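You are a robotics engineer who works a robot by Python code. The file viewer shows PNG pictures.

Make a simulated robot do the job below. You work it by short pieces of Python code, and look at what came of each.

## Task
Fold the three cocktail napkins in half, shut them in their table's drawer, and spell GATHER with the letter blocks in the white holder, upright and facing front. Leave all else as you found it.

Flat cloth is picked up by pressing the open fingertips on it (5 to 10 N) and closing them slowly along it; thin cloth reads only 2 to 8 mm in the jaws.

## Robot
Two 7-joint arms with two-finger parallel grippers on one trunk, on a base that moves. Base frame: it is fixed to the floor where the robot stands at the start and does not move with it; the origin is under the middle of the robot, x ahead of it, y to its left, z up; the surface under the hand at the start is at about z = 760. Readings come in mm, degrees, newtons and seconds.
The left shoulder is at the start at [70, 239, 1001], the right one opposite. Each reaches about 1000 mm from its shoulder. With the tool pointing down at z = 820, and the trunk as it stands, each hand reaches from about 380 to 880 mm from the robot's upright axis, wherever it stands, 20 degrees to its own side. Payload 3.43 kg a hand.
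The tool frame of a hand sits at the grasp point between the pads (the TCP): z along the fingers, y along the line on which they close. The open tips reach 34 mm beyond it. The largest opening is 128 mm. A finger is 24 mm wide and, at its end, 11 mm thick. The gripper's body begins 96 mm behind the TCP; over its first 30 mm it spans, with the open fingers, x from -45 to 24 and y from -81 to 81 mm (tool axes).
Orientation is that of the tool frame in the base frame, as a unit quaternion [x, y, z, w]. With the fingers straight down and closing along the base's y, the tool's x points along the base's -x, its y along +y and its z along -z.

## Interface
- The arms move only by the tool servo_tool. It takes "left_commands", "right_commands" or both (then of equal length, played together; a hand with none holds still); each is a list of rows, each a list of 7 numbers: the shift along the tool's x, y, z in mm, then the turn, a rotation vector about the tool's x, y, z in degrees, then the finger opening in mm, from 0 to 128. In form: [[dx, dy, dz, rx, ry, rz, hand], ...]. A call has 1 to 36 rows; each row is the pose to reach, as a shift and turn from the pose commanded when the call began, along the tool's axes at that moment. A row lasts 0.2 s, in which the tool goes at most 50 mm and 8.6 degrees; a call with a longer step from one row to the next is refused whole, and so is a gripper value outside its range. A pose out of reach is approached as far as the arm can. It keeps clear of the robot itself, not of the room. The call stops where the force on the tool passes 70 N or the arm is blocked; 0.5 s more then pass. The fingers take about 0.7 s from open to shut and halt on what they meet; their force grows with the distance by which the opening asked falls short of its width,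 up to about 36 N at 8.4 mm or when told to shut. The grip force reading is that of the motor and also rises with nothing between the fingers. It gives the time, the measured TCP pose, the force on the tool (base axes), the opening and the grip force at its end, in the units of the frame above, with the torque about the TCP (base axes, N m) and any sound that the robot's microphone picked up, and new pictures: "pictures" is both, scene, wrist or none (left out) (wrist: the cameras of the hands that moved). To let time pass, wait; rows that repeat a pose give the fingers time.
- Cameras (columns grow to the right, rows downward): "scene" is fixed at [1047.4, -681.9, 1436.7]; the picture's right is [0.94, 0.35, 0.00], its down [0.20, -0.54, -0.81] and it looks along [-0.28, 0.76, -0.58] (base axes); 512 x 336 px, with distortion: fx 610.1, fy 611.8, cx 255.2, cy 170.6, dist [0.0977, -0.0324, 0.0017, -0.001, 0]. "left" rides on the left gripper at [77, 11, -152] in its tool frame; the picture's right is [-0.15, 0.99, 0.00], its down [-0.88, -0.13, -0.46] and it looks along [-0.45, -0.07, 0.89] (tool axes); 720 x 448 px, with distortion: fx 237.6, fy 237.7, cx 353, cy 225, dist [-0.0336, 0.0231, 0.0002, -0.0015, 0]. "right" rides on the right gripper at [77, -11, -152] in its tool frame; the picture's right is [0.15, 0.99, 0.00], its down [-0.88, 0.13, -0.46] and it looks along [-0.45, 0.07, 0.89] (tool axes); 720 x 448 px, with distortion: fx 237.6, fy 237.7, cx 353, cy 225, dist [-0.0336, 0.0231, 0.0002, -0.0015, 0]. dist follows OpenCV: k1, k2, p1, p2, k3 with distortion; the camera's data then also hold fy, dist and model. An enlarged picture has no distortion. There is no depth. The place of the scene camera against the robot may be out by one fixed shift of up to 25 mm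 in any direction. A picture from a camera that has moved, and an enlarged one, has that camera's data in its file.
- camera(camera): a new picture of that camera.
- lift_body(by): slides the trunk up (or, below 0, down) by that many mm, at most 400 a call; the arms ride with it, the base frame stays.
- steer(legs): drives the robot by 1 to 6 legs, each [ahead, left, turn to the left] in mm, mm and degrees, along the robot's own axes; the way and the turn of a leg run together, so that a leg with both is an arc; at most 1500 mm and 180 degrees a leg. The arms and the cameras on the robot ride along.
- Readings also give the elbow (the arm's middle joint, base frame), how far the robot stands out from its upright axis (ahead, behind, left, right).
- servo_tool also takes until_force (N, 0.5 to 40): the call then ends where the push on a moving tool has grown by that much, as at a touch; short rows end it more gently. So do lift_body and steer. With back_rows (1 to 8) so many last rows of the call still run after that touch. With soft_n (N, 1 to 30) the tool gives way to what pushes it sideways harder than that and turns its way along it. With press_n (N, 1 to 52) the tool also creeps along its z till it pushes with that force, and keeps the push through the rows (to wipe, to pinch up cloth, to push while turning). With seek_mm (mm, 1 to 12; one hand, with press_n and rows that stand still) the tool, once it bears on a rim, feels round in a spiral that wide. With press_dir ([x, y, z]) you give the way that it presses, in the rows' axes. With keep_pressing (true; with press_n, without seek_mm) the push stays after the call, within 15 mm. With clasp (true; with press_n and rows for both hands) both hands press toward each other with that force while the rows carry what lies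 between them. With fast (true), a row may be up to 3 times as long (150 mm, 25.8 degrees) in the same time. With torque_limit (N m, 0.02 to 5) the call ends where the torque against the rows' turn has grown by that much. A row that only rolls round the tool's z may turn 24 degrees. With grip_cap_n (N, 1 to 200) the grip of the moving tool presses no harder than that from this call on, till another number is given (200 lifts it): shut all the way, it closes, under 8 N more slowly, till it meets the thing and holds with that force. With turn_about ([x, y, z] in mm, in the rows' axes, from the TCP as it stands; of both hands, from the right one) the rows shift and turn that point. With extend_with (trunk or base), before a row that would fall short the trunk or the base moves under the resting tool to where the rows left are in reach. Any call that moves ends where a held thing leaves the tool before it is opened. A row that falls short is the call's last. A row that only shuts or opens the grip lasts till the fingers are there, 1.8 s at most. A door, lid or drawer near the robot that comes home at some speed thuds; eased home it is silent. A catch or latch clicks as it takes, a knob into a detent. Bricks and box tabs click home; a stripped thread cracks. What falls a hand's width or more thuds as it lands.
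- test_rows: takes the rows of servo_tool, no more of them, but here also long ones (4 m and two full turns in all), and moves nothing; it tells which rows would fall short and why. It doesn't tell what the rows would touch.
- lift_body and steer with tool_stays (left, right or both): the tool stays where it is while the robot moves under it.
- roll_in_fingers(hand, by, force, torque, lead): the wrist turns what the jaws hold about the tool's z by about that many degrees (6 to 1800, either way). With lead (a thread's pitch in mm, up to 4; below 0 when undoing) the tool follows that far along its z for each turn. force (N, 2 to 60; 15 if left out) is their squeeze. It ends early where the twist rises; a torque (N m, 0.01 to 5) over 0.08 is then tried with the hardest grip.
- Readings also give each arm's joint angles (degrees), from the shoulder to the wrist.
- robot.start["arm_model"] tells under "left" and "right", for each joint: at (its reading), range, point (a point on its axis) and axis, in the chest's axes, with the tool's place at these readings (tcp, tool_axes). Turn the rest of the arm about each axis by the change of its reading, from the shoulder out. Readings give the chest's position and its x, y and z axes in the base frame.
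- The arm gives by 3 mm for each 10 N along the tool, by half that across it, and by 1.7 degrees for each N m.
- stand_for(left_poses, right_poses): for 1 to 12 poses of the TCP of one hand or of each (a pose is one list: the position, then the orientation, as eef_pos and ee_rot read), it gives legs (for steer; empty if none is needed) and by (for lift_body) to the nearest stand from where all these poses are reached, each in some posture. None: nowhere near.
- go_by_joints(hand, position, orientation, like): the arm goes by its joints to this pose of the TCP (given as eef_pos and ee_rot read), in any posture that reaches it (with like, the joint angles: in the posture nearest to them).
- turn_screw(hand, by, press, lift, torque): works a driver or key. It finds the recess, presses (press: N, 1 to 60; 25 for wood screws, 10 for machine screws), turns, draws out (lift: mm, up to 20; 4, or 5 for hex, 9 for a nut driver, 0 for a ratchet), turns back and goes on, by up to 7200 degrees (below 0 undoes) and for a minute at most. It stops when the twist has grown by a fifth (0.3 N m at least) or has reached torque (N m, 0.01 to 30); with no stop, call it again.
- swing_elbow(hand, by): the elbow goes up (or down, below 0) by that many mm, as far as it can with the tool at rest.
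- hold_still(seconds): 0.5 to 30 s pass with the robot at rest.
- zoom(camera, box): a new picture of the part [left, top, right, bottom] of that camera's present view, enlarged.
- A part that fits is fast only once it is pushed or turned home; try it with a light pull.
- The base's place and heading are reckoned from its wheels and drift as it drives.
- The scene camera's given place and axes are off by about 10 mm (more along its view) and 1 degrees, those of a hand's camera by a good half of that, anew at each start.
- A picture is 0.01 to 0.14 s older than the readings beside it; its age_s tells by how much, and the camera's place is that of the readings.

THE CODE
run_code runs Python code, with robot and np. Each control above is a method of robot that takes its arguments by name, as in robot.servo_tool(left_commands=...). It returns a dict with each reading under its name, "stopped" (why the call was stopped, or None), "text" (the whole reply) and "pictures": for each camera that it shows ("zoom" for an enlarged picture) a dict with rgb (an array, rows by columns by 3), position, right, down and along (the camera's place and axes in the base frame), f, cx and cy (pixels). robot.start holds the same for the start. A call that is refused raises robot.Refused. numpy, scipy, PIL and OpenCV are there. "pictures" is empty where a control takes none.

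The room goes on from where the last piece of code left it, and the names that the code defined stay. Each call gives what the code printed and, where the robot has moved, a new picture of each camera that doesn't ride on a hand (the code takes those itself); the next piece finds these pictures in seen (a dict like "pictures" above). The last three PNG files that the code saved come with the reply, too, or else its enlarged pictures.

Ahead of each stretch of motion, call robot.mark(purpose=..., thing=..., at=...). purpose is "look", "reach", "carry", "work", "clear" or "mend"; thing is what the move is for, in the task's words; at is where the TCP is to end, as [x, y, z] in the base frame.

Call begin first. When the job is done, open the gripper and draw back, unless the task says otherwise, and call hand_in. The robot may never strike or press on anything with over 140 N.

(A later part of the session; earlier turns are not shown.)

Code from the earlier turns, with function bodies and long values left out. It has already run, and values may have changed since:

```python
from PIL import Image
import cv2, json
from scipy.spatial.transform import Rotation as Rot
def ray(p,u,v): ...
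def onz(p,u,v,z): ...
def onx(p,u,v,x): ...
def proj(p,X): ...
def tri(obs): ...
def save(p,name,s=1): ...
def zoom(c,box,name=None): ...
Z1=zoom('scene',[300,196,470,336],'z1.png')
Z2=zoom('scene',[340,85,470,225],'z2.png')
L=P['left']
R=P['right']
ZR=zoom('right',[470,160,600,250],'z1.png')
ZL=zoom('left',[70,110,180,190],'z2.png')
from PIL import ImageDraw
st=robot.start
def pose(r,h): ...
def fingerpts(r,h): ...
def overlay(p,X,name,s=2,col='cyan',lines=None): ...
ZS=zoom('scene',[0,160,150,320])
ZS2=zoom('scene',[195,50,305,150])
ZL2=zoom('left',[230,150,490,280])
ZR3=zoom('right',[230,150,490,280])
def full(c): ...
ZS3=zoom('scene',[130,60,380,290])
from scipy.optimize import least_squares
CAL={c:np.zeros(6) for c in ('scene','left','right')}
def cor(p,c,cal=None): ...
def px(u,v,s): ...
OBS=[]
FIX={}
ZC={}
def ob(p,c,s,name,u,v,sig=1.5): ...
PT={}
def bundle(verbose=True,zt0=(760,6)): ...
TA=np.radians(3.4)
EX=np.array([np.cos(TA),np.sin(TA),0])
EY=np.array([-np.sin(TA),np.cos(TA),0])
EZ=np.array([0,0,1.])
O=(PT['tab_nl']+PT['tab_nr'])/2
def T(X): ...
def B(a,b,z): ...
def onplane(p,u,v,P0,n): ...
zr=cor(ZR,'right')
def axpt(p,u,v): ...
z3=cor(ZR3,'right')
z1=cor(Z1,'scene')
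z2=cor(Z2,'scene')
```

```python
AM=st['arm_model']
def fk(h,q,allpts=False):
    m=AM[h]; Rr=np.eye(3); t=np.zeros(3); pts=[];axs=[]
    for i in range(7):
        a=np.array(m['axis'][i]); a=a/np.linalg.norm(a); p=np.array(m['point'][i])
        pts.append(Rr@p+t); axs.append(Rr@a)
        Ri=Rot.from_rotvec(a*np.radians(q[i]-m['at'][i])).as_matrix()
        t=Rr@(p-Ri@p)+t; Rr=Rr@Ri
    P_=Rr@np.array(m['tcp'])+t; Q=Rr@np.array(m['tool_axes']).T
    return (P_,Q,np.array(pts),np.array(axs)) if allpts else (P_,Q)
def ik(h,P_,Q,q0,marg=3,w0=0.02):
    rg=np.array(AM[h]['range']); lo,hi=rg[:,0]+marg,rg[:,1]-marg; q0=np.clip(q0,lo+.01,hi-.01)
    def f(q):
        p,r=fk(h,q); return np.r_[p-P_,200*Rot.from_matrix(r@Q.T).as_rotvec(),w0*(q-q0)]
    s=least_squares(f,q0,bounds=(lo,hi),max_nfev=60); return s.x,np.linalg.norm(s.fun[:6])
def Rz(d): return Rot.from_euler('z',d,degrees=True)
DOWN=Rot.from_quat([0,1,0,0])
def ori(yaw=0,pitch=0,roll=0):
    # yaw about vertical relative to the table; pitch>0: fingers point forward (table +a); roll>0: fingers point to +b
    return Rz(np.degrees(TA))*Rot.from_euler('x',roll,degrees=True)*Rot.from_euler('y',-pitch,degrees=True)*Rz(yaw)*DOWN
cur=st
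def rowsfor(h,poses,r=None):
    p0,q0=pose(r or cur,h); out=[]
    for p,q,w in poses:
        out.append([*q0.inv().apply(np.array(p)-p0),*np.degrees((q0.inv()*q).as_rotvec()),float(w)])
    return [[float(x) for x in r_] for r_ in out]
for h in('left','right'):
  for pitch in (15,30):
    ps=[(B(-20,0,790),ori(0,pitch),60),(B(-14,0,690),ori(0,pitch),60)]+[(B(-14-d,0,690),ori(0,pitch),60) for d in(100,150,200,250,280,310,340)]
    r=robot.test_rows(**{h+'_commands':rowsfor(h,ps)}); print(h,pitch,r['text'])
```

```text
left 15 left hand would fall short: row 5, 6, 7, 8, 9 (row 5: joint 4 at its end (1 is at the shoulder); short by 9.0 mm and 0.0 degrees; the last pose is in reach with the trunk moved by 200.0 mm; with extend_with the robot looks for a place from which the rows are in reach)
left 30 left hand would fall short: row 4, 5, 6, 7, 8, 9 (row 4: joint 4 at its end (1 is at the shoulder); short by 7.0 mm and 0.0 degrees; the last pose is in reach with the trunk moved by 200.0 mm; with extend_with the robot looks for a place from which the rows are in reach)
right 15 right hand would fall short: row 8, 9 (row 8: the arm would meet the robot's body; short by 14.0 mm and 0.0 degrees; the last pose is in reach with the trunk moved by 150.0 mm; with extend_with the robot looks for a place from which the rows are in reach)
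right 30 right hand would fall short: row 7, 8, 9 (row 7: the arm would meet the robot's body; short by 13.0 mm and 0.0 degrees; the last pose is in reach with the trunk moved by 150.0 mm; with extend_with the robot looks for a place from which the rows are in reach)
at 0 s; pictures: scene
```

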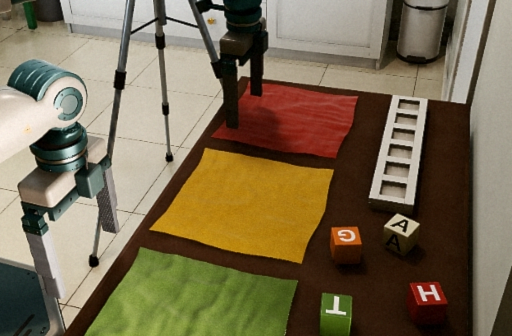

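```python
def chestframe(a,b,hd,zc):
    # base at table coords (a,b), heading hd relative to table
    Rb=Rz(np.degrees(TA)+hd); return B(a,b,0)+Rb.apply([4.5,0.8,zc]),Rb.as_matrix()
def ikw(h,p,q,cf,q0):
    c,M=cf; return ik(h,M.T@(np.array(p)-c),M.T@q.as_matrix(),np.array(q0,float))
YAW=dict(left=-90,right=90)
print('base now',T([0,0,0]))
for name,(a,b,hd),nap,lay in [('yel',(-602.6,-71.8,-3.4),2,0),('grn',(-602.6,-71.8,-3.4),-287,-130),('grn',(-602,-170,-3.4),-287,-130),('red',(-602,170,-3.4),291,130),('red',(-602,200,0),291,130)]:
    cf=chestframe(a,b,hd,1150); print(name,a,b,hd)
    for h,s in(('left',1),('right',-1)):
        q=np.array(AM[h]['at'])-[0,0,0,0,0,0,90]
        for pa,pb,pz in [(150,nap,793),(150,nap,940),(-30,lay,930),(-30,lay,790),(-150,lay,685),(-280,lay,685)]:
            q,e=ikw(h,B(pa,pb+s*90,pz),ori(YAW[h]),cf,q); print('  ',h,(pa,pb,pz),q.round(),round(e,1))
```

```text
base now [-602.6  -71.7    0. ]
yel -602.6 -71.8 -3.4
   left (150, 2, 793) [ 79.  26. -89.  65.  83. -82. -47.] 0.0
   left (150, 2, 940) [ 90.  27. -86.  68.  89. -94. -46.] 0.0
   left (-30, 0, 930) [ 89.  41. -86. 111.  90. -93. -17.] 0.0
   left (-30, 0, 790) [ 77.  40. -92. 108.  78. -83. -18.] 0.0
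   left (-150, 0, 685) [ 64.  43. -98. 121.  60. -79.  -4.] 0.0
   left (-280, 0, 685) [  56.   44. -101.  139.   47.  -87.   12.] 0.0
   right (150, 2, 793) [ 80.  -4. -91.  39.  84. -82. -50.] 0.0
   right (150, 2, 940) [ 91.  -2. -88.  45.  89. -93. -47.] 0.0
   right (-30, 0, 930) [ 90.  14. -87.  96.  90. -93. -11.] 0.0
   right (-30, 0, 790) [ 79.  14. -95.  93.  79. -84. -13.] 0.0
   right (-150, 0, 685) [  68.   15. -101.  107.   65.  -81.    3.] 0.0
   right (-280, 0, 685) [  62.   14. -105.  125.   55.  -89.   21.] 0.0
grn -602.6 -71.8 -3.4
   left (150, -287, 793) [ 80. -20. -91.  11.  85. -81. -55.] 0.9
   left (150, -287, 940) [ 91. -13. -87.  27.  89. -92. -47.] 0.0
   left (-30, -130, 930) [ 89.  25. -87. 104.  90. -93.  -8.] 0.0
   left (-30, -130, 790) [ 79.  24. -94. 101.  78. -84.  -9.] 0.0
   left (-150, -130, 685) [  67.   25. -100.  114.   63.  -81.    6.] 0.0
   left (-280, -130, 685) [  60.   22. -104.  131.   53.  -90.   25.] 0.0
   right (150, -287, 793) [ 80.  26. -90.  55.  85. -81. -64.] 0.0
   right (150, -287, 940) [ 91.  27. -87.  59.  89. -93. -62.] 0.0
   right (-30, -130, 930) [ 90.  30. -87. 104.  91. -92. -19.] 0.0
   right (-30, -130, 790) [ 79.  30. -94. 101.  79. -83. -21.] 0.0
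   right (-150, -130, 685) [  67.   33. -100.  116.   62.  -79.   -7.] 0.0
   right (-280, -130, 685) [  60.   35. -103.  135.   51.  -87.   10.] 0.0
grn -602 -170 -3.4
   left (150, -287, 793) [ 80.   3. -90.  47.  83. -83. -42.] 0.0
   left (150, -287, 940) [ 90.   5. -86.  52.  88. -93. -39.] 0.0
   left (-30, -130, 930) [ 89.  37. -86. 110.  90. -93. -14.] 0.0
   left (-30, -130, 790) [ 77.  37. -92. 107.  77. -84. -16.] 0.0
   left (-150, -130, 685) [ 64.  39. -98. 120.  60. -80.  -1.] 0.0
   left (-280, -130, 685) [  56.   39. -102.  138.   48.  -89.   16.] 0.0
   right (150, -287, 793) [ 80.  18. -90.  56.  84. -82. -55.] 0.0
   right (150, -287, 940) [ 91.  20. -87.  60.  89. -93. -53.] 0.0
   right (-30, -130, 930) [ 90.  18. -87.  99.  90. -92. -13.] 0.0
   right (-30, -130, 790) [ 79.  18. -94.  96.  79. -84. -14.] 0.0
   right (-150, -130, 685) [  68.   20. -101.  110.   64.  -81.    1.] 0.0
   right (-280, -130, 685) [  61.   19. -105.  128.   54.  -89.   19.] 0.0
red -602 170 -3.4
   left (150, 291, 793) [ 79.  30. -89.  66.  83. -82. -50.] 0.0
   left (150, 291, 940) [ 90.  31. -86.  69.  89. -94. -49.] 0.0
   left (-30, 130, 930) [ 89.  27. -86. 105.  90. -93.  -9.] 0.0
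   left (-30, 130, 790) [ 78.  26. -93. 102.  78. -84. -10.] 0.0
   left (-150, 130, 685) [ 66.  27. -99. 115.  62. -81.   5.] 0.0
   left (-280, 130, 685) [  59.   25. -103.  132.   52.  -91.   23.] 0.0
   right (150, 291, 793) [ 80. -12. -91.  28.  85. -82. -53.] 0.1
   right (150, 291, 940) [ 91.  -9. -88.  36.  89. -92. -49.] 0.0
   right (-30, 130, 930) [ 90.  28. -87. 104.  90. -93. -18.] 0.0
   right (-30, 130, 790) [ 79.  27. -94. 101.  79. -83. -19.] 0.0
   right (-150, 130, 685) [  67.   31. -100.  115.   63.  -80.   -5.] 0.0
   right (-280, 130, 685) [  60.   32. -103.  134.   51.  -88.   12.] 0.0
red -602 200 0
   left (150, 291, 793) [ 79.  22. -90.  60.  83. -82. -51.] 0.0
   left (150, 291, 940) [ 90.  23. -86.  64.  89. -94. -49.] 0.0
   left (-30, 130, 930) [ 89.  19. -87. 100.  90. -93.  -9.] 0.0
   left (-30, 130, 790) [ 78.  18. -94.  97.  78. -84. -11.] 0.0
   left (-150, 130, 685) [  67.   19. -100.  110.   63.  -82.    5.] 0.0
   left (-280, 130, 685) [  60.   18. -104.  127.   54.  -90.   23.] 0.0
   right (150, 291, 793) [ 80.   0. -91.  45.  84. -82. -45.] 0.0
   right (150, 291, 940) [ 91.   2. -87.  49.  89. -93. -43.] 0.0
   right (-30, 130, 930) [ 89.  37. -87. 108.  91. -93. -19.] 0.0
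   right (-30, 130, 790) [ 78.  36. -93. 105.  78. -83. -20.] 0.0
   right (-150, 130, 685) [ 66.  39. -99. 119.  61. -79.  -6.] 0.0
   right (-280, 130, 685) [  58.   41. -102.  137.   49.  -87.   11.] 0.0
at 0 s; pictures: none, as the robot has not moved
```

```python
from scipy.interpolate import PchipInterpolator
LOG=[]
def brief(r):
    s=f"t={r['time_s']} stopped={r['stopped']}"
    for h in('left','right'):
        s+=f"\n {h}: T={T(r[h+'_eef_pos'])} F={r[h+'_ft_force']} w={r[h+'_width']} g={r[h+'_gripper_force']} q={np.round(r[h+'_joint angles']).tolist()}"
    known=set(st.keys())
    ex={k:v for k,v in r.items() if k not in known}
    print(s,ex if ex else '')
def upd(r,show=True):
    global cur
    cur=r; LOG.append({k:v for k,v in r.items() if k!='pictures'})
    if show: brief(r)
    return r
WC=dict(left=128.,right=128.)
def plan(way,v=42,w=7.5,ease=True,minrows=2):
    # way: {hand:[(p,q,width),...]} -> {hand:[(p,q,width) per row]}
    hs=list(way); n=len(way[hs[0]]); D={}
    seg=np.zeros(n)
    for h in hs:
        p0,q0=pose(cur,h); ps=[p0]+[np.array(x[0],float) for x in way[h]]; qs=[q0]+[x[1] for x in way[h]]; ws=[WC[h]]+[x[2] for x in way[h]]
        D[h]=(np.array(ps),qs,np.array(ws,float))
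        for i in range(n):
            seg[i]=max(seg[i],np.linalg.norm(ps[i+1]-ps[i])/v,np.degrees((qs[i].inv()*qs[i+1]).magnitude())/w,0.3)
    s=np.r_[0,np.cumsum(seg)]
    F={}
    for h in hs:
        ps,qs,ws=D[h]; qq=np.array([q.as_quat() for q in qs])
        for i in range(1,len(qq)):
            if qq[i]@qq[i-1]<0: qq[i]*=-1
        pl=np.array([T(p) for p in ps])
        F[h]=PchipInterpolator(s,np.c_[pl,qq,ws])
    # re-time by true length
    ss=np.linspace(0,s[-1],400); c=np.zeros(399)
    for h in hs:
        Y=F[h](ss); Q=Rot.from_quat(Y[:,3:7])
        c=np.maximum(c,np.maximum(np.linalg.norm(np.diff(Y[:,:3],axis=0),axis=1)/v,np.degrees((Q[:-1].inv()*Q[1:]).magnitude())/w))
    c=np.r_[0,np.cumsum(c+1e-6)]
    N=max(minrows,int(np.ceil(c[-1]+(1.2 if ease else 0))))
    sp=np.ones(N)
    if ease and N>=3: sp[0]=.55; sp[-1]=.35; 
    if ease and N>=6: sp[-2]=.8
    while c[-1]/sp.sum()>1.05: sp=np.insert(sp,len(sp)//2,1.)
    si=np.interp(np.cumsum(sp)/sp.sum()*c[-1],c,ss)
    out={}
    for h in hs:
        Y=F[h](si); out[h]=[(B(*y[:3]),Rot.from_quat(y[3:7]),float(np.clip(y[7],0,128))) for y in Y]
    return out
def play(pl,test=False,show=True,**kw):
    hs=list(pl); N=len(pl[hs[0]]); k=int(np.ceil(N/36)); m=int(np.ceil(N/k))
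    if test:
        r=robot.test_rows(**{h+'_commands':rowsfor(h,pl[h][::k]) for h in hs}); print(N,'rows:',r['text']); return r
    for i in range(0,N,m):
        r=robot.servo_tool(**{h+'_commands':rowsfor(h,pl[h][i:i+m]) for h in hs},**kw)
        for h in hs: WC[h]=pl[h][min(i+m,N)-1][2]
        upd(r,show and (i+m>=N or r['stopped'] is not None))
        if r['stopped']: break
    return r
def move(v=42,w=7.5,test=False,ease=True,kw={},**way): return play(plan(way,v,w,ease),test=test,**kw)
def mark(purpose,thing,at): robot.mark(purpose=purpose,thing=thing,at=[float(x) for x in at])
def cam(c,name=None,s=2):
    p=robot.camera(camera=c)['pictures'][c]
    if name: save(p,name,s)
    return p
qk=ori(0,15); zk=qk.apply([0,0,1]); KG=B(-11,0,696)
mark('reach','drawer knob',KG-85*zk)
r=upd(robot.lift_body(by=150))
print(r['chest position'],r['robot x, y, heading'])
L1=cam('left','z1.png'); R1=cam('right','z2.png')
r=move(right=[(KG-150*zk+[0,-25,0],qk,70),(KG-85*zk,qk,60)])
R2=cam('right'); overlay(cor(R2,'right'),[PT['knob']],'z3.png')
```

```text
t=2.4 stopped=None
 left: T=[ 71.2 248.5 970.2] F=[1.0, -1.0, 0.0] w=128.0 g=0.0 q=[92.0, 50.0, -85.0, 89.0, 92.0, -97.0, 40.0]
 right: T=[ -21.5 -232.9  971.8] F=[0.0, 0.4, -0.9] w=128.0 g=0.0 q=[92.0, 31.0, -84.0, 104.0, 93.0, -97.0, 72.0] 
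[5.4, 0.9, 1151.3] [-0.4, -0.4, -0.0]
t=5.5 stopped=None
 left: T=[ 70.6 248.3 971.3] F=[0.3, -1.2, -0.9] w=128.0 g=0.0 q=[93.0, 50.0, -85.0, 89.0, 92.0, -97.0, 40.0]
 right: T=[-33.9   0.2 780.3] F=[0.3, -0.2, -1.2] w=61.7 g=0.0 q=[78.0, 4.0, -97.0, 96.0, 62.0, -84.0, 92.0] {"right joints allow a turn about the tool's z of": [110.0, -270.0]}
at 5 s; pictures: scene, z1.png, z2.png, z3.png
```

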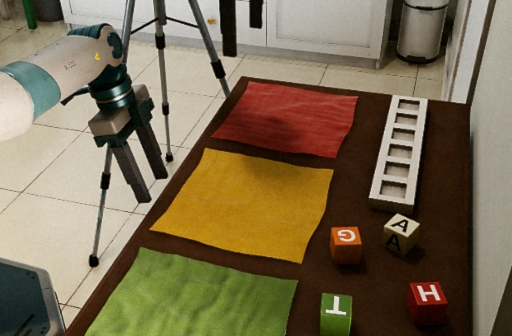

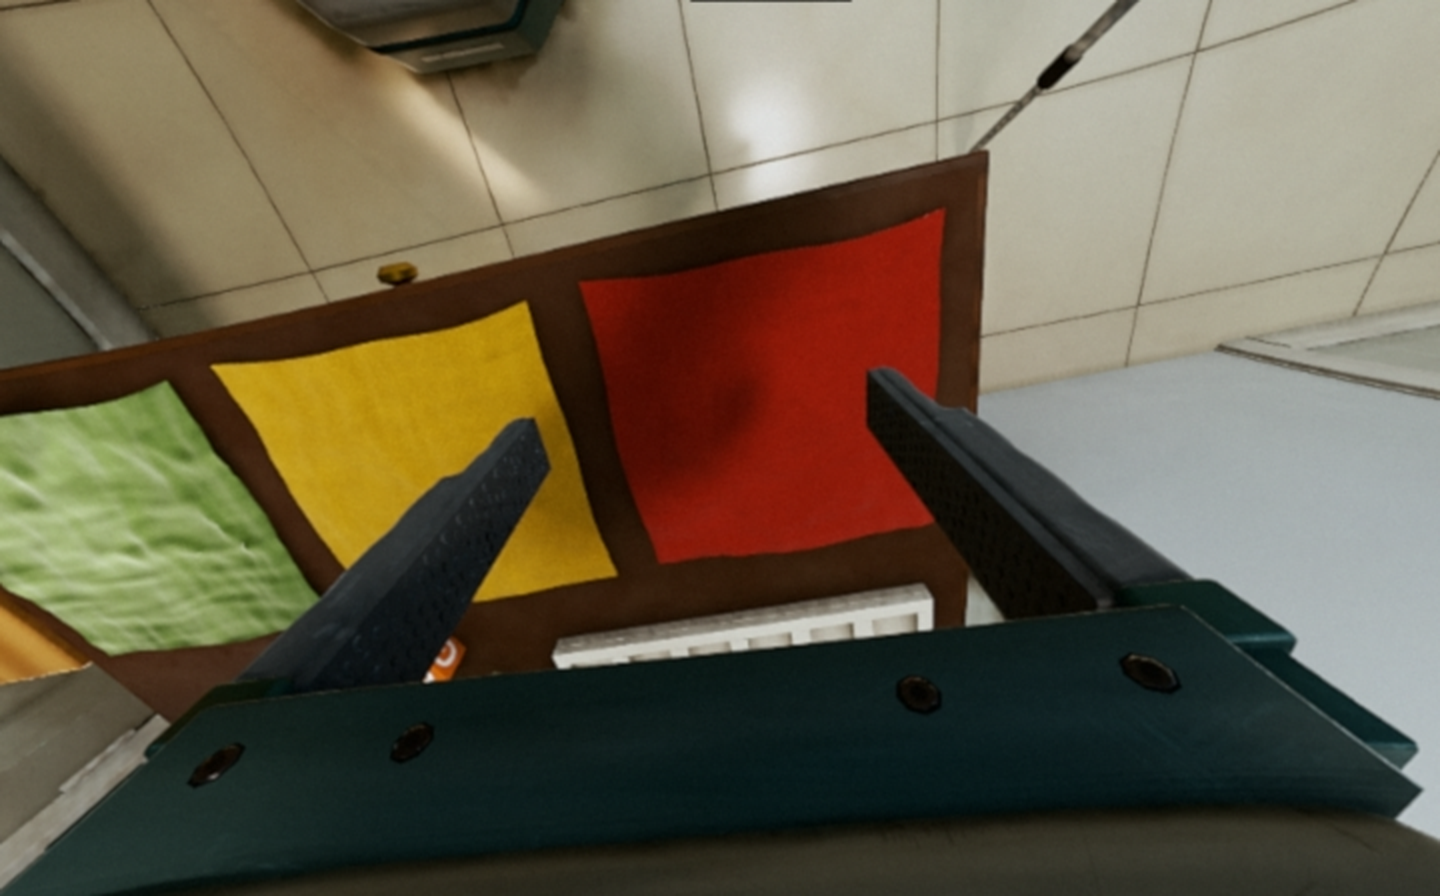

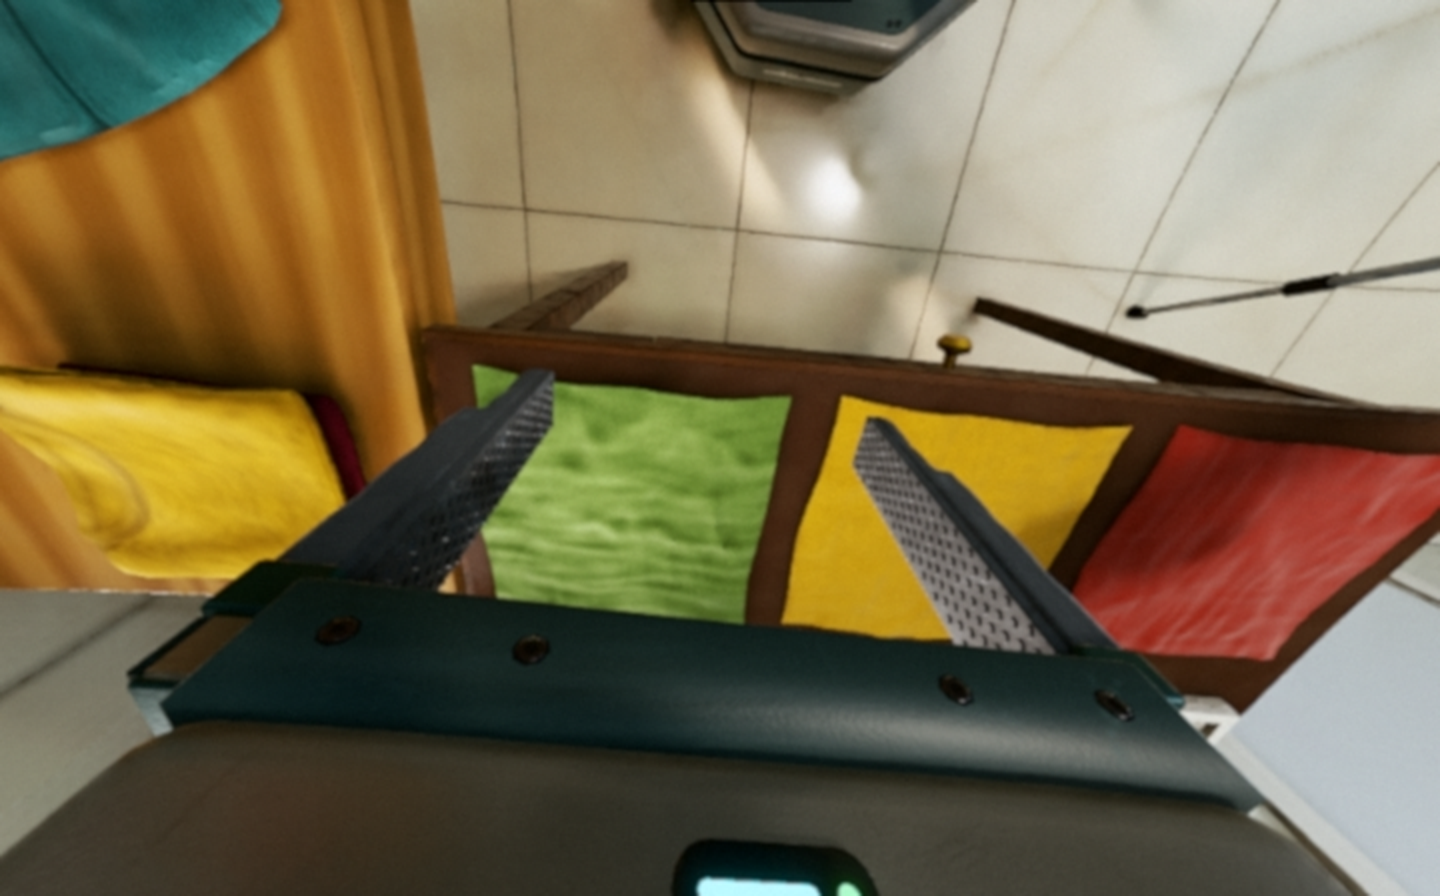

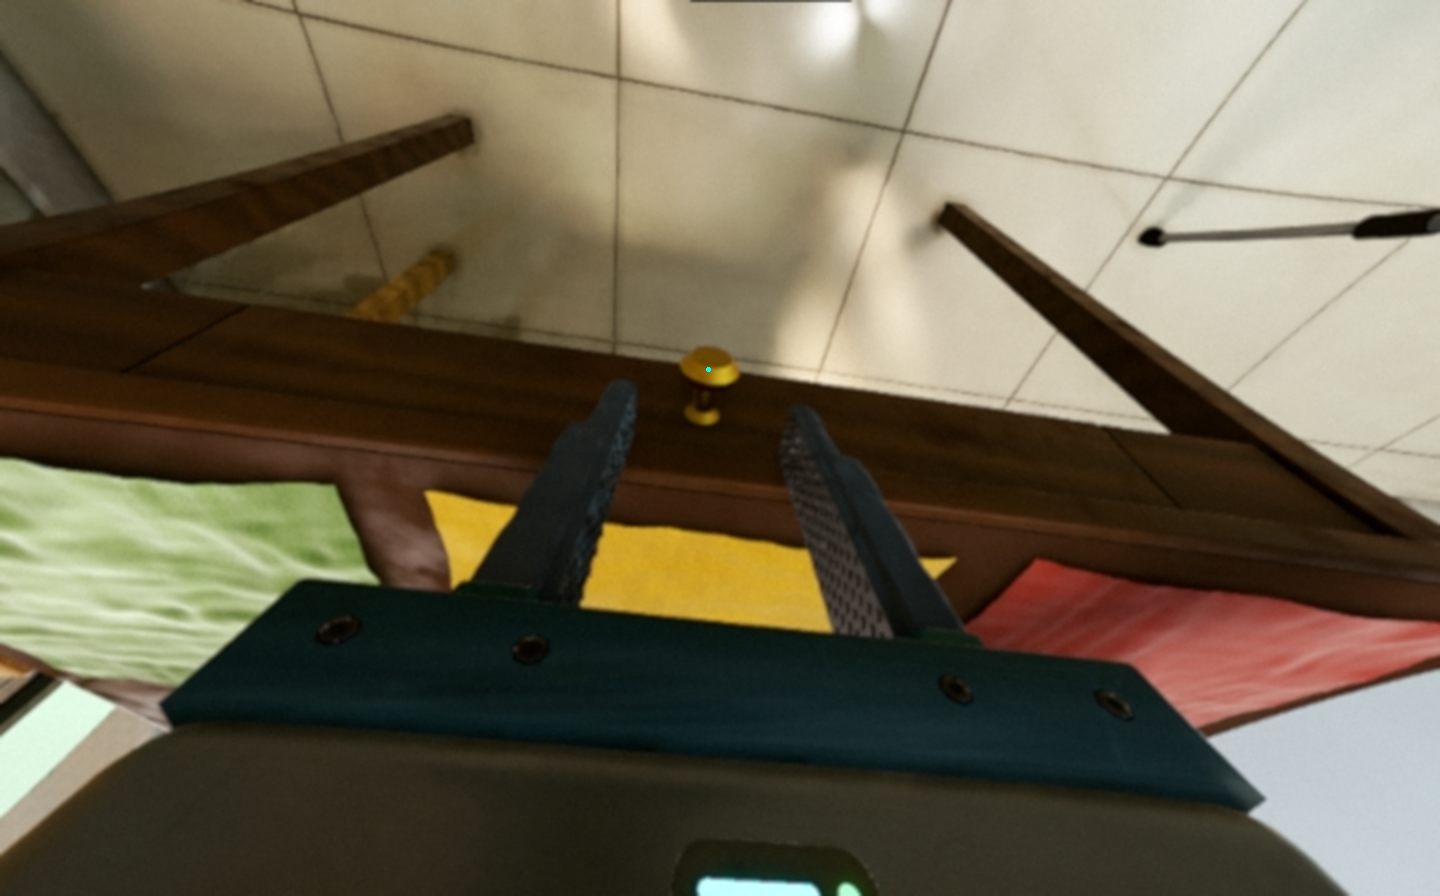

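```python
for n,uv in {'red_nr':(579,282),'red_nl':(945,208),'red_fr':(659,563),'yel_nl':(526,300),'yel_nr':(210,365),'yel_fl':(617,576),'grn_nl':(168,380),'tab_nl':(988,151),'knob':(397,272),'F0_0':(313,271),'F0_1':(501,225),'F0_2':(712,175),'F0_3':(938,121)}.items(): ob(L1,'left',2,n,*uv)
for n,uv in {'grn_nr':(472,365),'grn_nl':(791,397),'yel_nr':(841,395),'yel_nl':(1132,427),'red_nr':(1180,426),'red_fl':(1274,659),'tab_nr':(423,329),'knob':(954,345),'F0_0':(524,209),'F0_1':(738,230),'F0_2':(940,250),'F0_3':(1133,270)}.items(): ob(R1,'right',2,n,*uv)
for n,uv in {'grn_nl':(336,485),'yel_nr':(424,490),'yel_nl':(957,557),'red_nr':(1035,559),'knob':(709,369),'F0_1':(618,77),'F0_2':(904,131),'F0_3':(1168,177)}.items(): ob(R2,'right',2,n,*uv)
g=bundle()
for n in PT: print(n,T(PT[n]))
r1=cor(R1,'right')
print('bed edge (z=500)',[T(onz(r1,*px(u,v,2),500)) for u,v in[(410,5),(435,160),(455,320)]],'z=250',[T(onz(r1,*px(u,v,2),250)) for u,v in[(410,5),(435,160),(455,320)]])
print('base',[T(onz(r1,*px(u,v,2),100)) for u,v in[(700,10),(742,78),(840,95),(975,5)]])
print('tripod foot',T(tri([(r1,*px(1137,312,2)),(cor(R2,'right'),*px(1152,237,2)),(cor(ZS3,'scene'),*px(70,880,3))])[0]),T(onz(r1,*px(1137,312,2),10)),T(onz(cor(ZS3,'scene'),*px(70,880,3),10)),T(onz(cor(ZS3,'scene'),*px(394,430,3),10)))
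kb=T(PT['knob']); KG=B(kb[0]-0.5,kb[1],kb[2]+10)
mark('reach','drawer knob',KG)
r=move(right=[(KG,qk,55)],v=30)
p,q=pose(cur,'right')
r=play({'right':[(p,q,0)]*2})
R3=cam('right','z3.png')
```

```text
cost 24.939611755579726 208
{'scene': [6.13, 8.45, 36.06, 0.1, 0.24, 0.67], 'left': [2.06, -2.04, 15.18, 0.46, -0.02, -0.05], 'right': [-4.02, -2.69, 4.54, 0.13, 0.57, 0.22]} [ 563.1 -513.6    3.4  452.3  759.2]
grn_fl [ 277.4 -164.   762.2]
grn_nl [  26.6 -160.7  761.6]
grn_nr [  22.9 -411.7  762.4]
knob [-11.1   0.  686.2]
red_fl [278.5 415.2 762.7]
red_fr [274.5 162.5 762.3]
red_nl [ 26.5 417.6 762.8]
red_nr [ 22.7 169.6 761.6]
tab_nl [ -0.1 445.7 758.4]
tab_nr [  -0.8 -445.8  758.9]
yel_fl [278.2 121.2 765.2]
yel_fr [ 274.6 -129.2  762.2]
yel_nl [ 26.4 129.6 762.7]
yel_nr [  22.3 -120.9  762.5]
bed edge (z=500) [array([-254.1, -547.2,  500. ]), array([-124.3, -546.6,  500. ]), array([  53.6, -549.9,  500. ])] z=250 [array([-316.6, -669.9,  250. ]), array([-134.4, -669. ,  250. ]), array([ 115.2, -673.6,  250. ])]
base [array([-396.2, -273.3,  100. ]), array([-313.8, -193.3,  100. ]), array([-306.3,  -18.1,  100. ]), array([-442.6,  177.1,  100. ])]
tripod foot [-98.9   4.2 751.3] [ 12.7 779.7  10. ] [-522.4  459.1   10. ] [-523.  1081.9   10. ]
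t=6.9 stopped=None
 left: T=[ 70.5 248.4 971.3] F=[0.0, -1.1, -0.7] w=128.0 g=0.1 q=[93.0, 50.0, -85.0, 90.0, 92.0, -97.0, 40.0]
 right: T=[-11.9  -0.6 696.5] F=[0.6, -0.4, -0.3] w=55.8 g=0.2 q=[72.0, 2.0, -102.0, 86.0, 57.0, -76.0, 88.0] {"right joints allow a turn about the tool's z of": [130.0, -270.0]}
t=7.7 stopped=None
 left: T=[ 70.5 248.5 971.4] F=[0.2, -0.9, -0.5] w=128.0 g=0.1 q=[93.0, 50.0, -85.0, 90.0, 92.0, -97.0, 40.0]
 right: T=[-11.6   0.5 696.4] F=[-0.6, 0.8, -0.2] w=31.4 g=36.0 q=[72.0, 2.0, -102.0, 86.0, 57.0, -76.0, 88.0] {'left_mean force': [0.27, -1.0, -0.74], 'right_mean force': [0.38, 0.38, -0.2], "right joints allow a turn about the tool's z of": [130.0, -270.0]}
at 8 s; pictures: scene, z3.png
```

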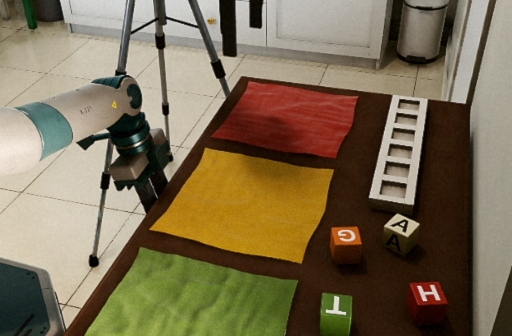

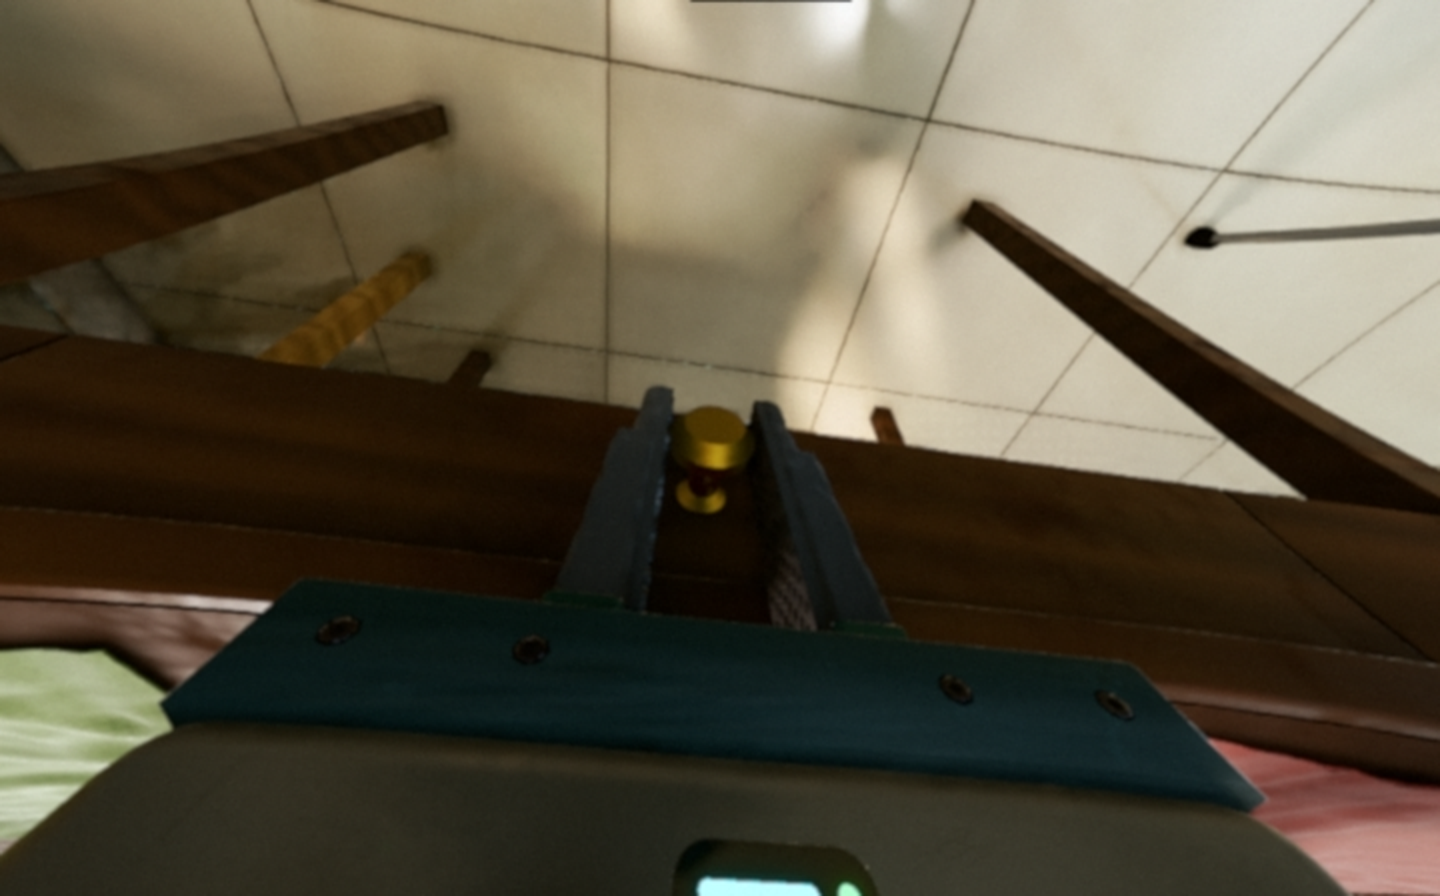

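```python
p,q=pose(cur,'right'); WC['right']=0
mark('work','drawer',p-320*EX)
r=move(right=[(p-180*EX,q,0)],v=18,kw=dict(soft_n=10))
R4=cam('right','z3.png'); L4=cam('left','z1.png')
```

```text
t=10.6 stopped=None
 left: T=[ 71.2 248.6 970.8] F=[1.2, -1.3, -0.6] w=128.0 g=0.0 q=[93.0, 50.0, -85.0, 90.0, 92.0, -97.0, 40.0]
 right: T=[-185.1    0.4  696.7] F=[14.8, 4.3, -0.5] w=31.4 g=36.2 q=[65.0, 2.0, -105.0, 113.0, 46.0, -92.0, 112.0] {"right joints allow a turn about the tool's z of": [100.0, -320.0]}
at 11 s; pictures: scene, z3.png, z1.png
```

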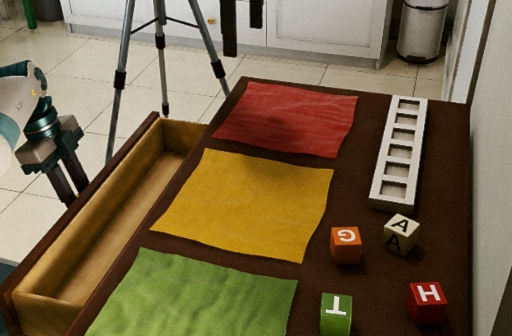

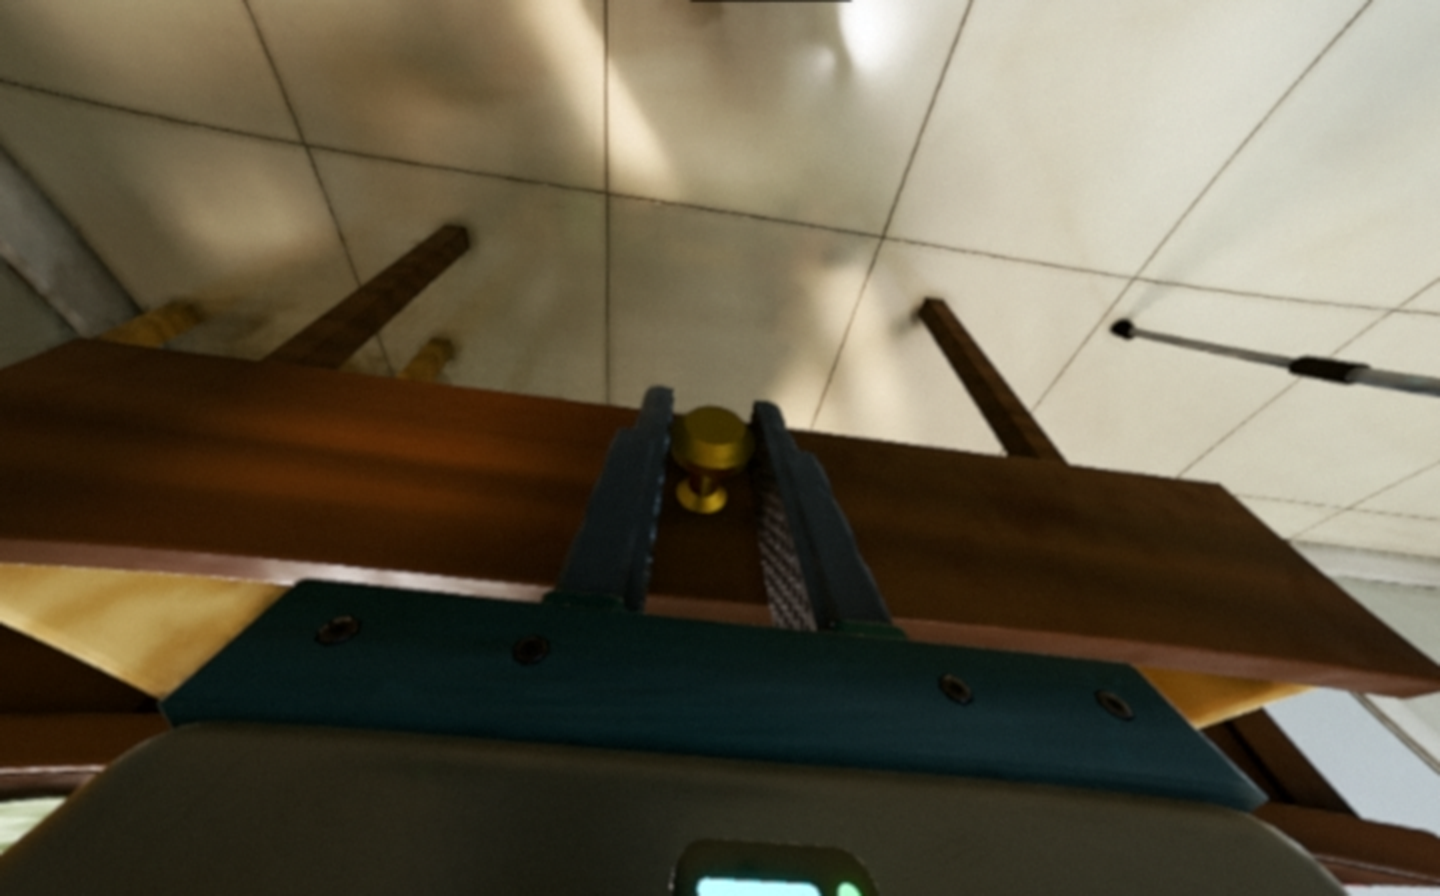

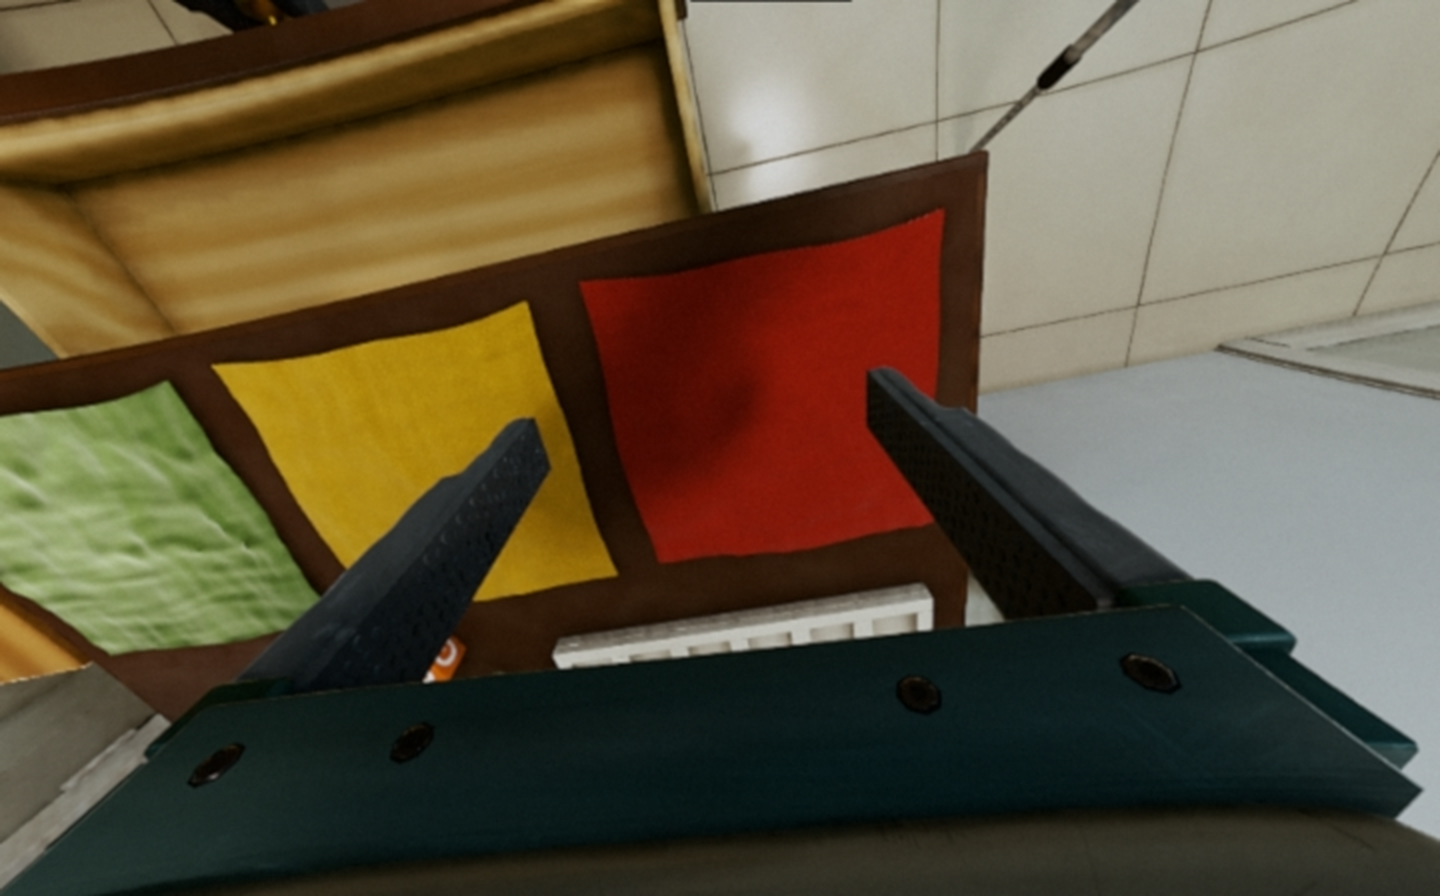

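```python
p,q=pose(cur,'right')
pl=plan(dict(right=[(p-165*EX,q,0)]),v=10,ease=False)
r=play(pl,test=True)
if 'short' not in r['text']:
    r=play(pl,until_force=12,soft_n=10)
    print(r['text'])
    L5=cam('left','z1.png')
```

```text
17 rows: every row is in reach
t=16.7 stopped=stopped in row 15 (right hand): the force on the tool changed by as much as was asked; the commanded pose now lies on the row's line, as far along as the tool got
 left: T=[ 69.1 248.  972.5] F=[0.5, -1.0, -0.4] w=128.0 g=0.1 q=[93.0, 50.0, -85.0, 90.0, 92.0, -97.0, 40.0]
 right: T=[-311.8    0.3  696.9] F=[8.2, 0.7, -1.0] w=31.4 g=36.0 q=[57.0, -3.0, -109.0, 125.0, 40.0, -106.0, 126.0] {"right joints allow a turn about the tool's z of": [60.0, -330.0], 'stopped in row 15 (right hand)': "the force on the tool changed by as much as was asked; the commanded pose now lies on the row's line, as far along as the tool got"}
time_s: 16.7
left_eef_pos: [651.5, 359.0, 972.5]
left_ee_rot: [0.0, 1.0, -0.001, 0.0]
left_ft_force: [0.5, -1.0, -0.4]
left_ft_torque: [0.19, 0.11, -0.01]
left_width: 128.0
left_gripper_force: 0.1
left_joint angles: [92.6, 49.9, -84.7, 89.6, 91.5, -97.2, 39.8]
left_elbow: [370.0, 546.0, 1168.0]
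right_eef_pos: [286.0, 89.2, 696.9]
right_ee_rot: [-0.023, 0.99, 0.004, 0.143]
right_ft_force: [8.2, 0.7, -1.0]
right_ft_torque: [0.34, 0.11, 0.08]
right_width: 31.4
right_gripper_force: 36.0
right_joint angles: [56.7, -3.1, -109.3, 124.6, 39.8, -106.2, 126.2]
right_elbow: [420.0, -186.0, 908.0]
right joints allow a turn about the tool's z of: [60.0, -330.0]
trunk travel left (down, up): [-631.0, 309.0]
robot x, y, heading: [-0.8, -0.5, -0.0]
stands out: [710.0, 300.0, 620.0, 300.0]
chest position: [3.8, 1.9, 1150.6]
chest axes: [[1.0, 0.0, -0.0036], [0.0, 1.0, -0.0017], [0.0036, 0.0017, 1.0]]
stopped in row 15 (right hand): the force on the tool changed by as much as was asked; the commanded pose now lies on the row's line, as far along as the tool got
at 17 s; pictures: scene, z1.png
```

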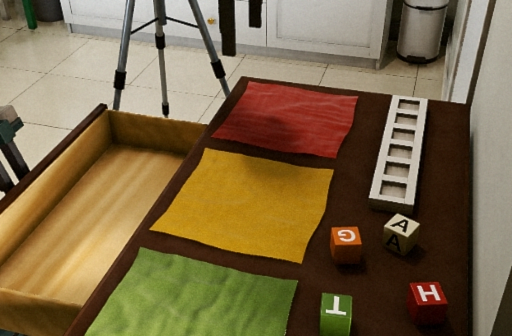

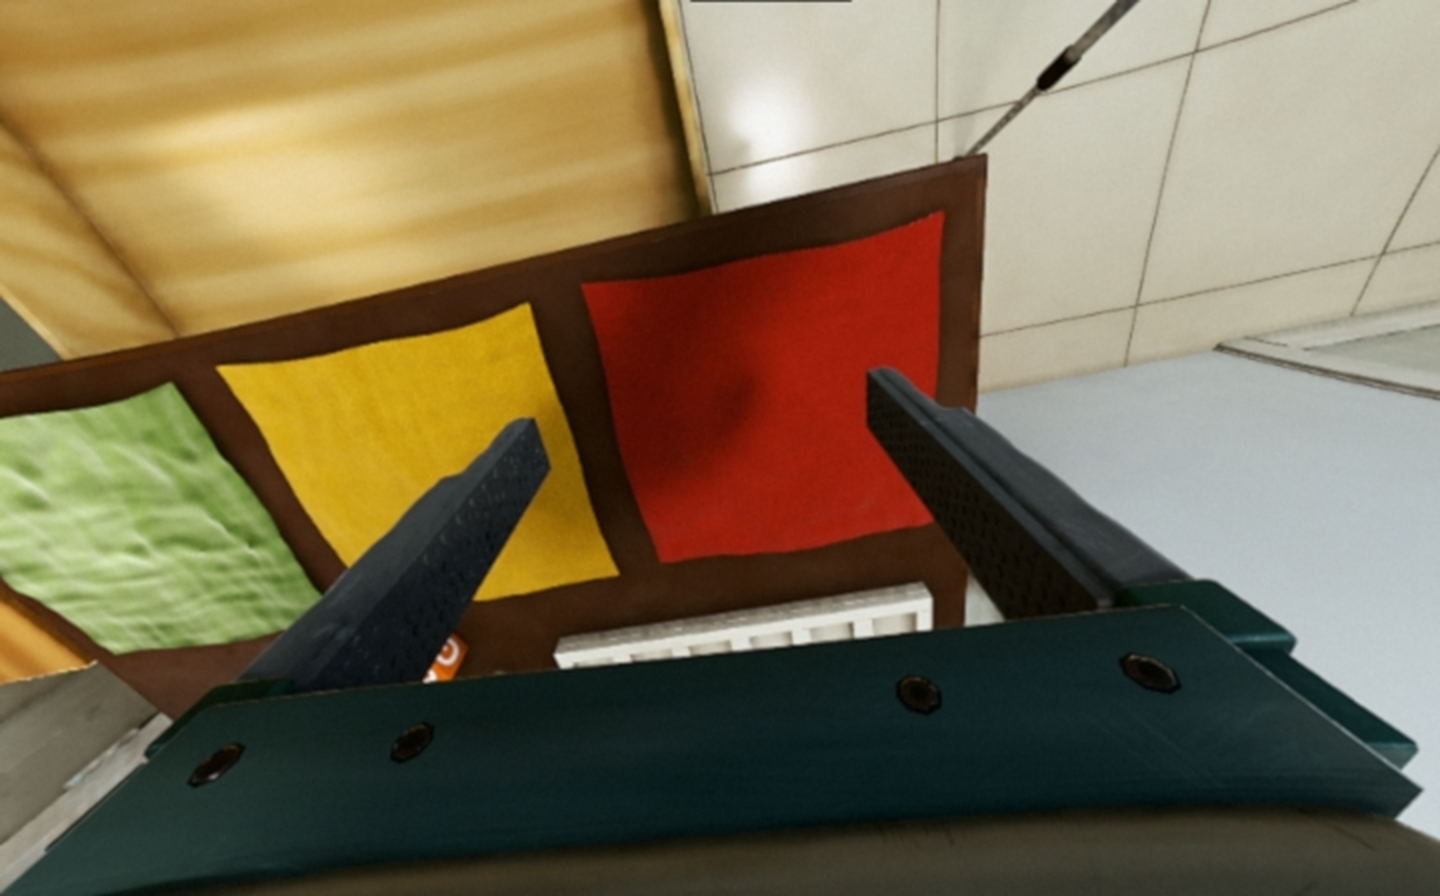

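```python
ZD=zoom('scene',[0,90,260,336]); overlay(ZD,None,'z1.png',s=3)
l4=cor(L4,'left'); l5=cor(L5,'left')
print('L4 floor corners',[[T(onz(l4,*px(u,v,2),z)) for u,v in[(70,190),(662,42)]] for z in(640,650,660)])
print('L4 wall top',[[T(onz(l4,*px(u,v,2),z)) for u,v in[(0,298),(62,357),(680,20),(710,210),(697,210),(300,78)]] for z in(720,730)])
```

```text
L4 floor corners [[array([-123.5, -262.5,  640. ]), array([-126. ,  255.4,  640. ])], [array([-120.9, -251.3,  650. ]), array([-123.3,  255.6,  650. ])], [array([-118.3, -240. ,  660. ]), array([-120.6,  255.8,  660. ])]]
L4 wall top [[array([ -48.1, -278.4,  720. ]), array([  -2. , -276.4,  720. ]), array([-112.7,  271.1,  720. ]), array([ -3. , 267.7, 720. ]), array([ -4.9, 258.4, 720. ]), array([-133.3,   19. ,  720. ])], [array([ -46.9, -264.3,  730. ]), array([  -2. , -262.4,  730. ]), array([-109.8,  271. ,  730. ]), array([ -2.9, 267.7, 730. ]), array([ -4.8, 258.6, 730. ]), array([-129.9,   25.4,  730. ])]]
at 17 s; pictures: z1.png
```

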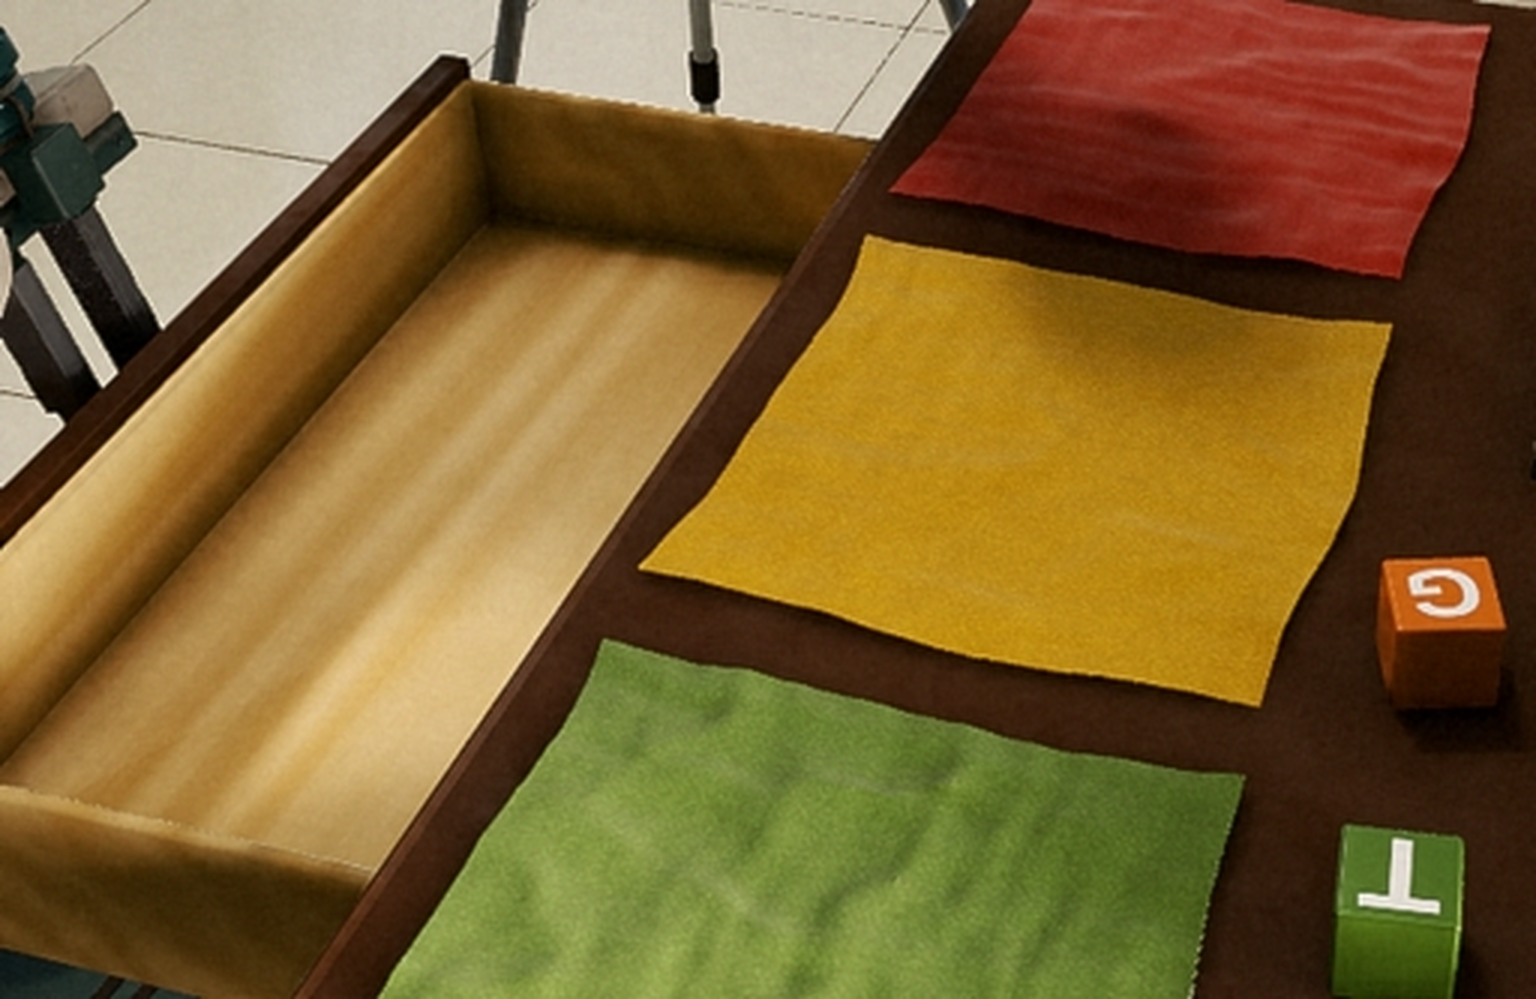

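```python
def topview(p,z,a0,a1,b0,b1,sc=2,name=None,grid=50,marks=None):
    # picture as seen by the robot: up = +a, right = -b
    aa=a1-(np.arange(int((a1-a0)*sc))+.5)/sc; bb=b1-(np.arange(int((b1-b0)*sc))+.5)/sc
    A_,B_=np.meshgrid(aa,bb,indexing='ij')
    X=O+A_.reshape(-1,1)*EX+B_.reshape(-1,1)*EY+z*EZ
    uv=proj(p,X).astype(np.float32); uv[((X-p['position'])@p['along'])<=1]=-10
    im=cv2.remap(p['rgb'],uv[:,0].reshape(A_.shape),uv[:,1].reshape(A_.shape),cv2.INTER_CUBIC)
    I=Image.fromarray(im); d=ImageDraw.Draw(I,'RGBA')
    if grid:
        for a in np.arange(np.ceil(a0/grid)*grid,a1,grid): d.line([(0,(a1-a)*sc),(I.width,(a1-a)*sc)],fill=(0,255,255,90)); d.text((2,(a1-a)*sc),str(int(a)),fill='cyan')
        for b in np.arange(np.ceil(b0/grid)*grid,b1,grid): d.line([((b1-b)*sc,0),((b1-b)*sc,I.height)],fill=(0,255,255,90)); d.text(((b1-b)*sc+2,2),str(int(b)),fill='cyan')
    for a,b in (marks or []): d.ellipse([(b1-b)*sc-2,(a1-a)*sc-2,(b1-b)*sc+2,(a1-a)*sc+2],fill='magenta')
    if name: I.save(name)
    return im,I
im,_=topview(cor(ZD,'scene'),762,0,310,-200,200,3,'z1.png')
hsv=cv2.cvtColor(im,cv2.COLOR_RGB2HSV); m=(hsv[...,0]>15)&(hsv[...,0]<28)&(hsv[...,1]>170)&(hsv[...,2]>90); m[-30:]=0
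for b in(-110,-90,-45,0,45,90,110):
    col=np.where(m[:,int((200-b)*3)])[0]; print(b,310-col.max()/3,310-col.min()/3,310-(col.max()+col.min())/6)
topview(l4,762,0,310,-450,450,1.6,'z2.png');
```

```text
-110 22.333333333333314 274.3333333333333 148.33333333333334
-90 25.0 274.0 149.5
-45 30.0 279.3333333333333 154.66666666666666
0 29.333333333333314 284.6666666666667 157.0
45 31.333333333333314 281.0 156.16666666666666
90 31.333333333333314 278.3333333333333 154.83333333333334
110 28.333333333333314 278.3333333333333 153.33333333333334
at 17 s; pictures: z1.png, z2.png
```

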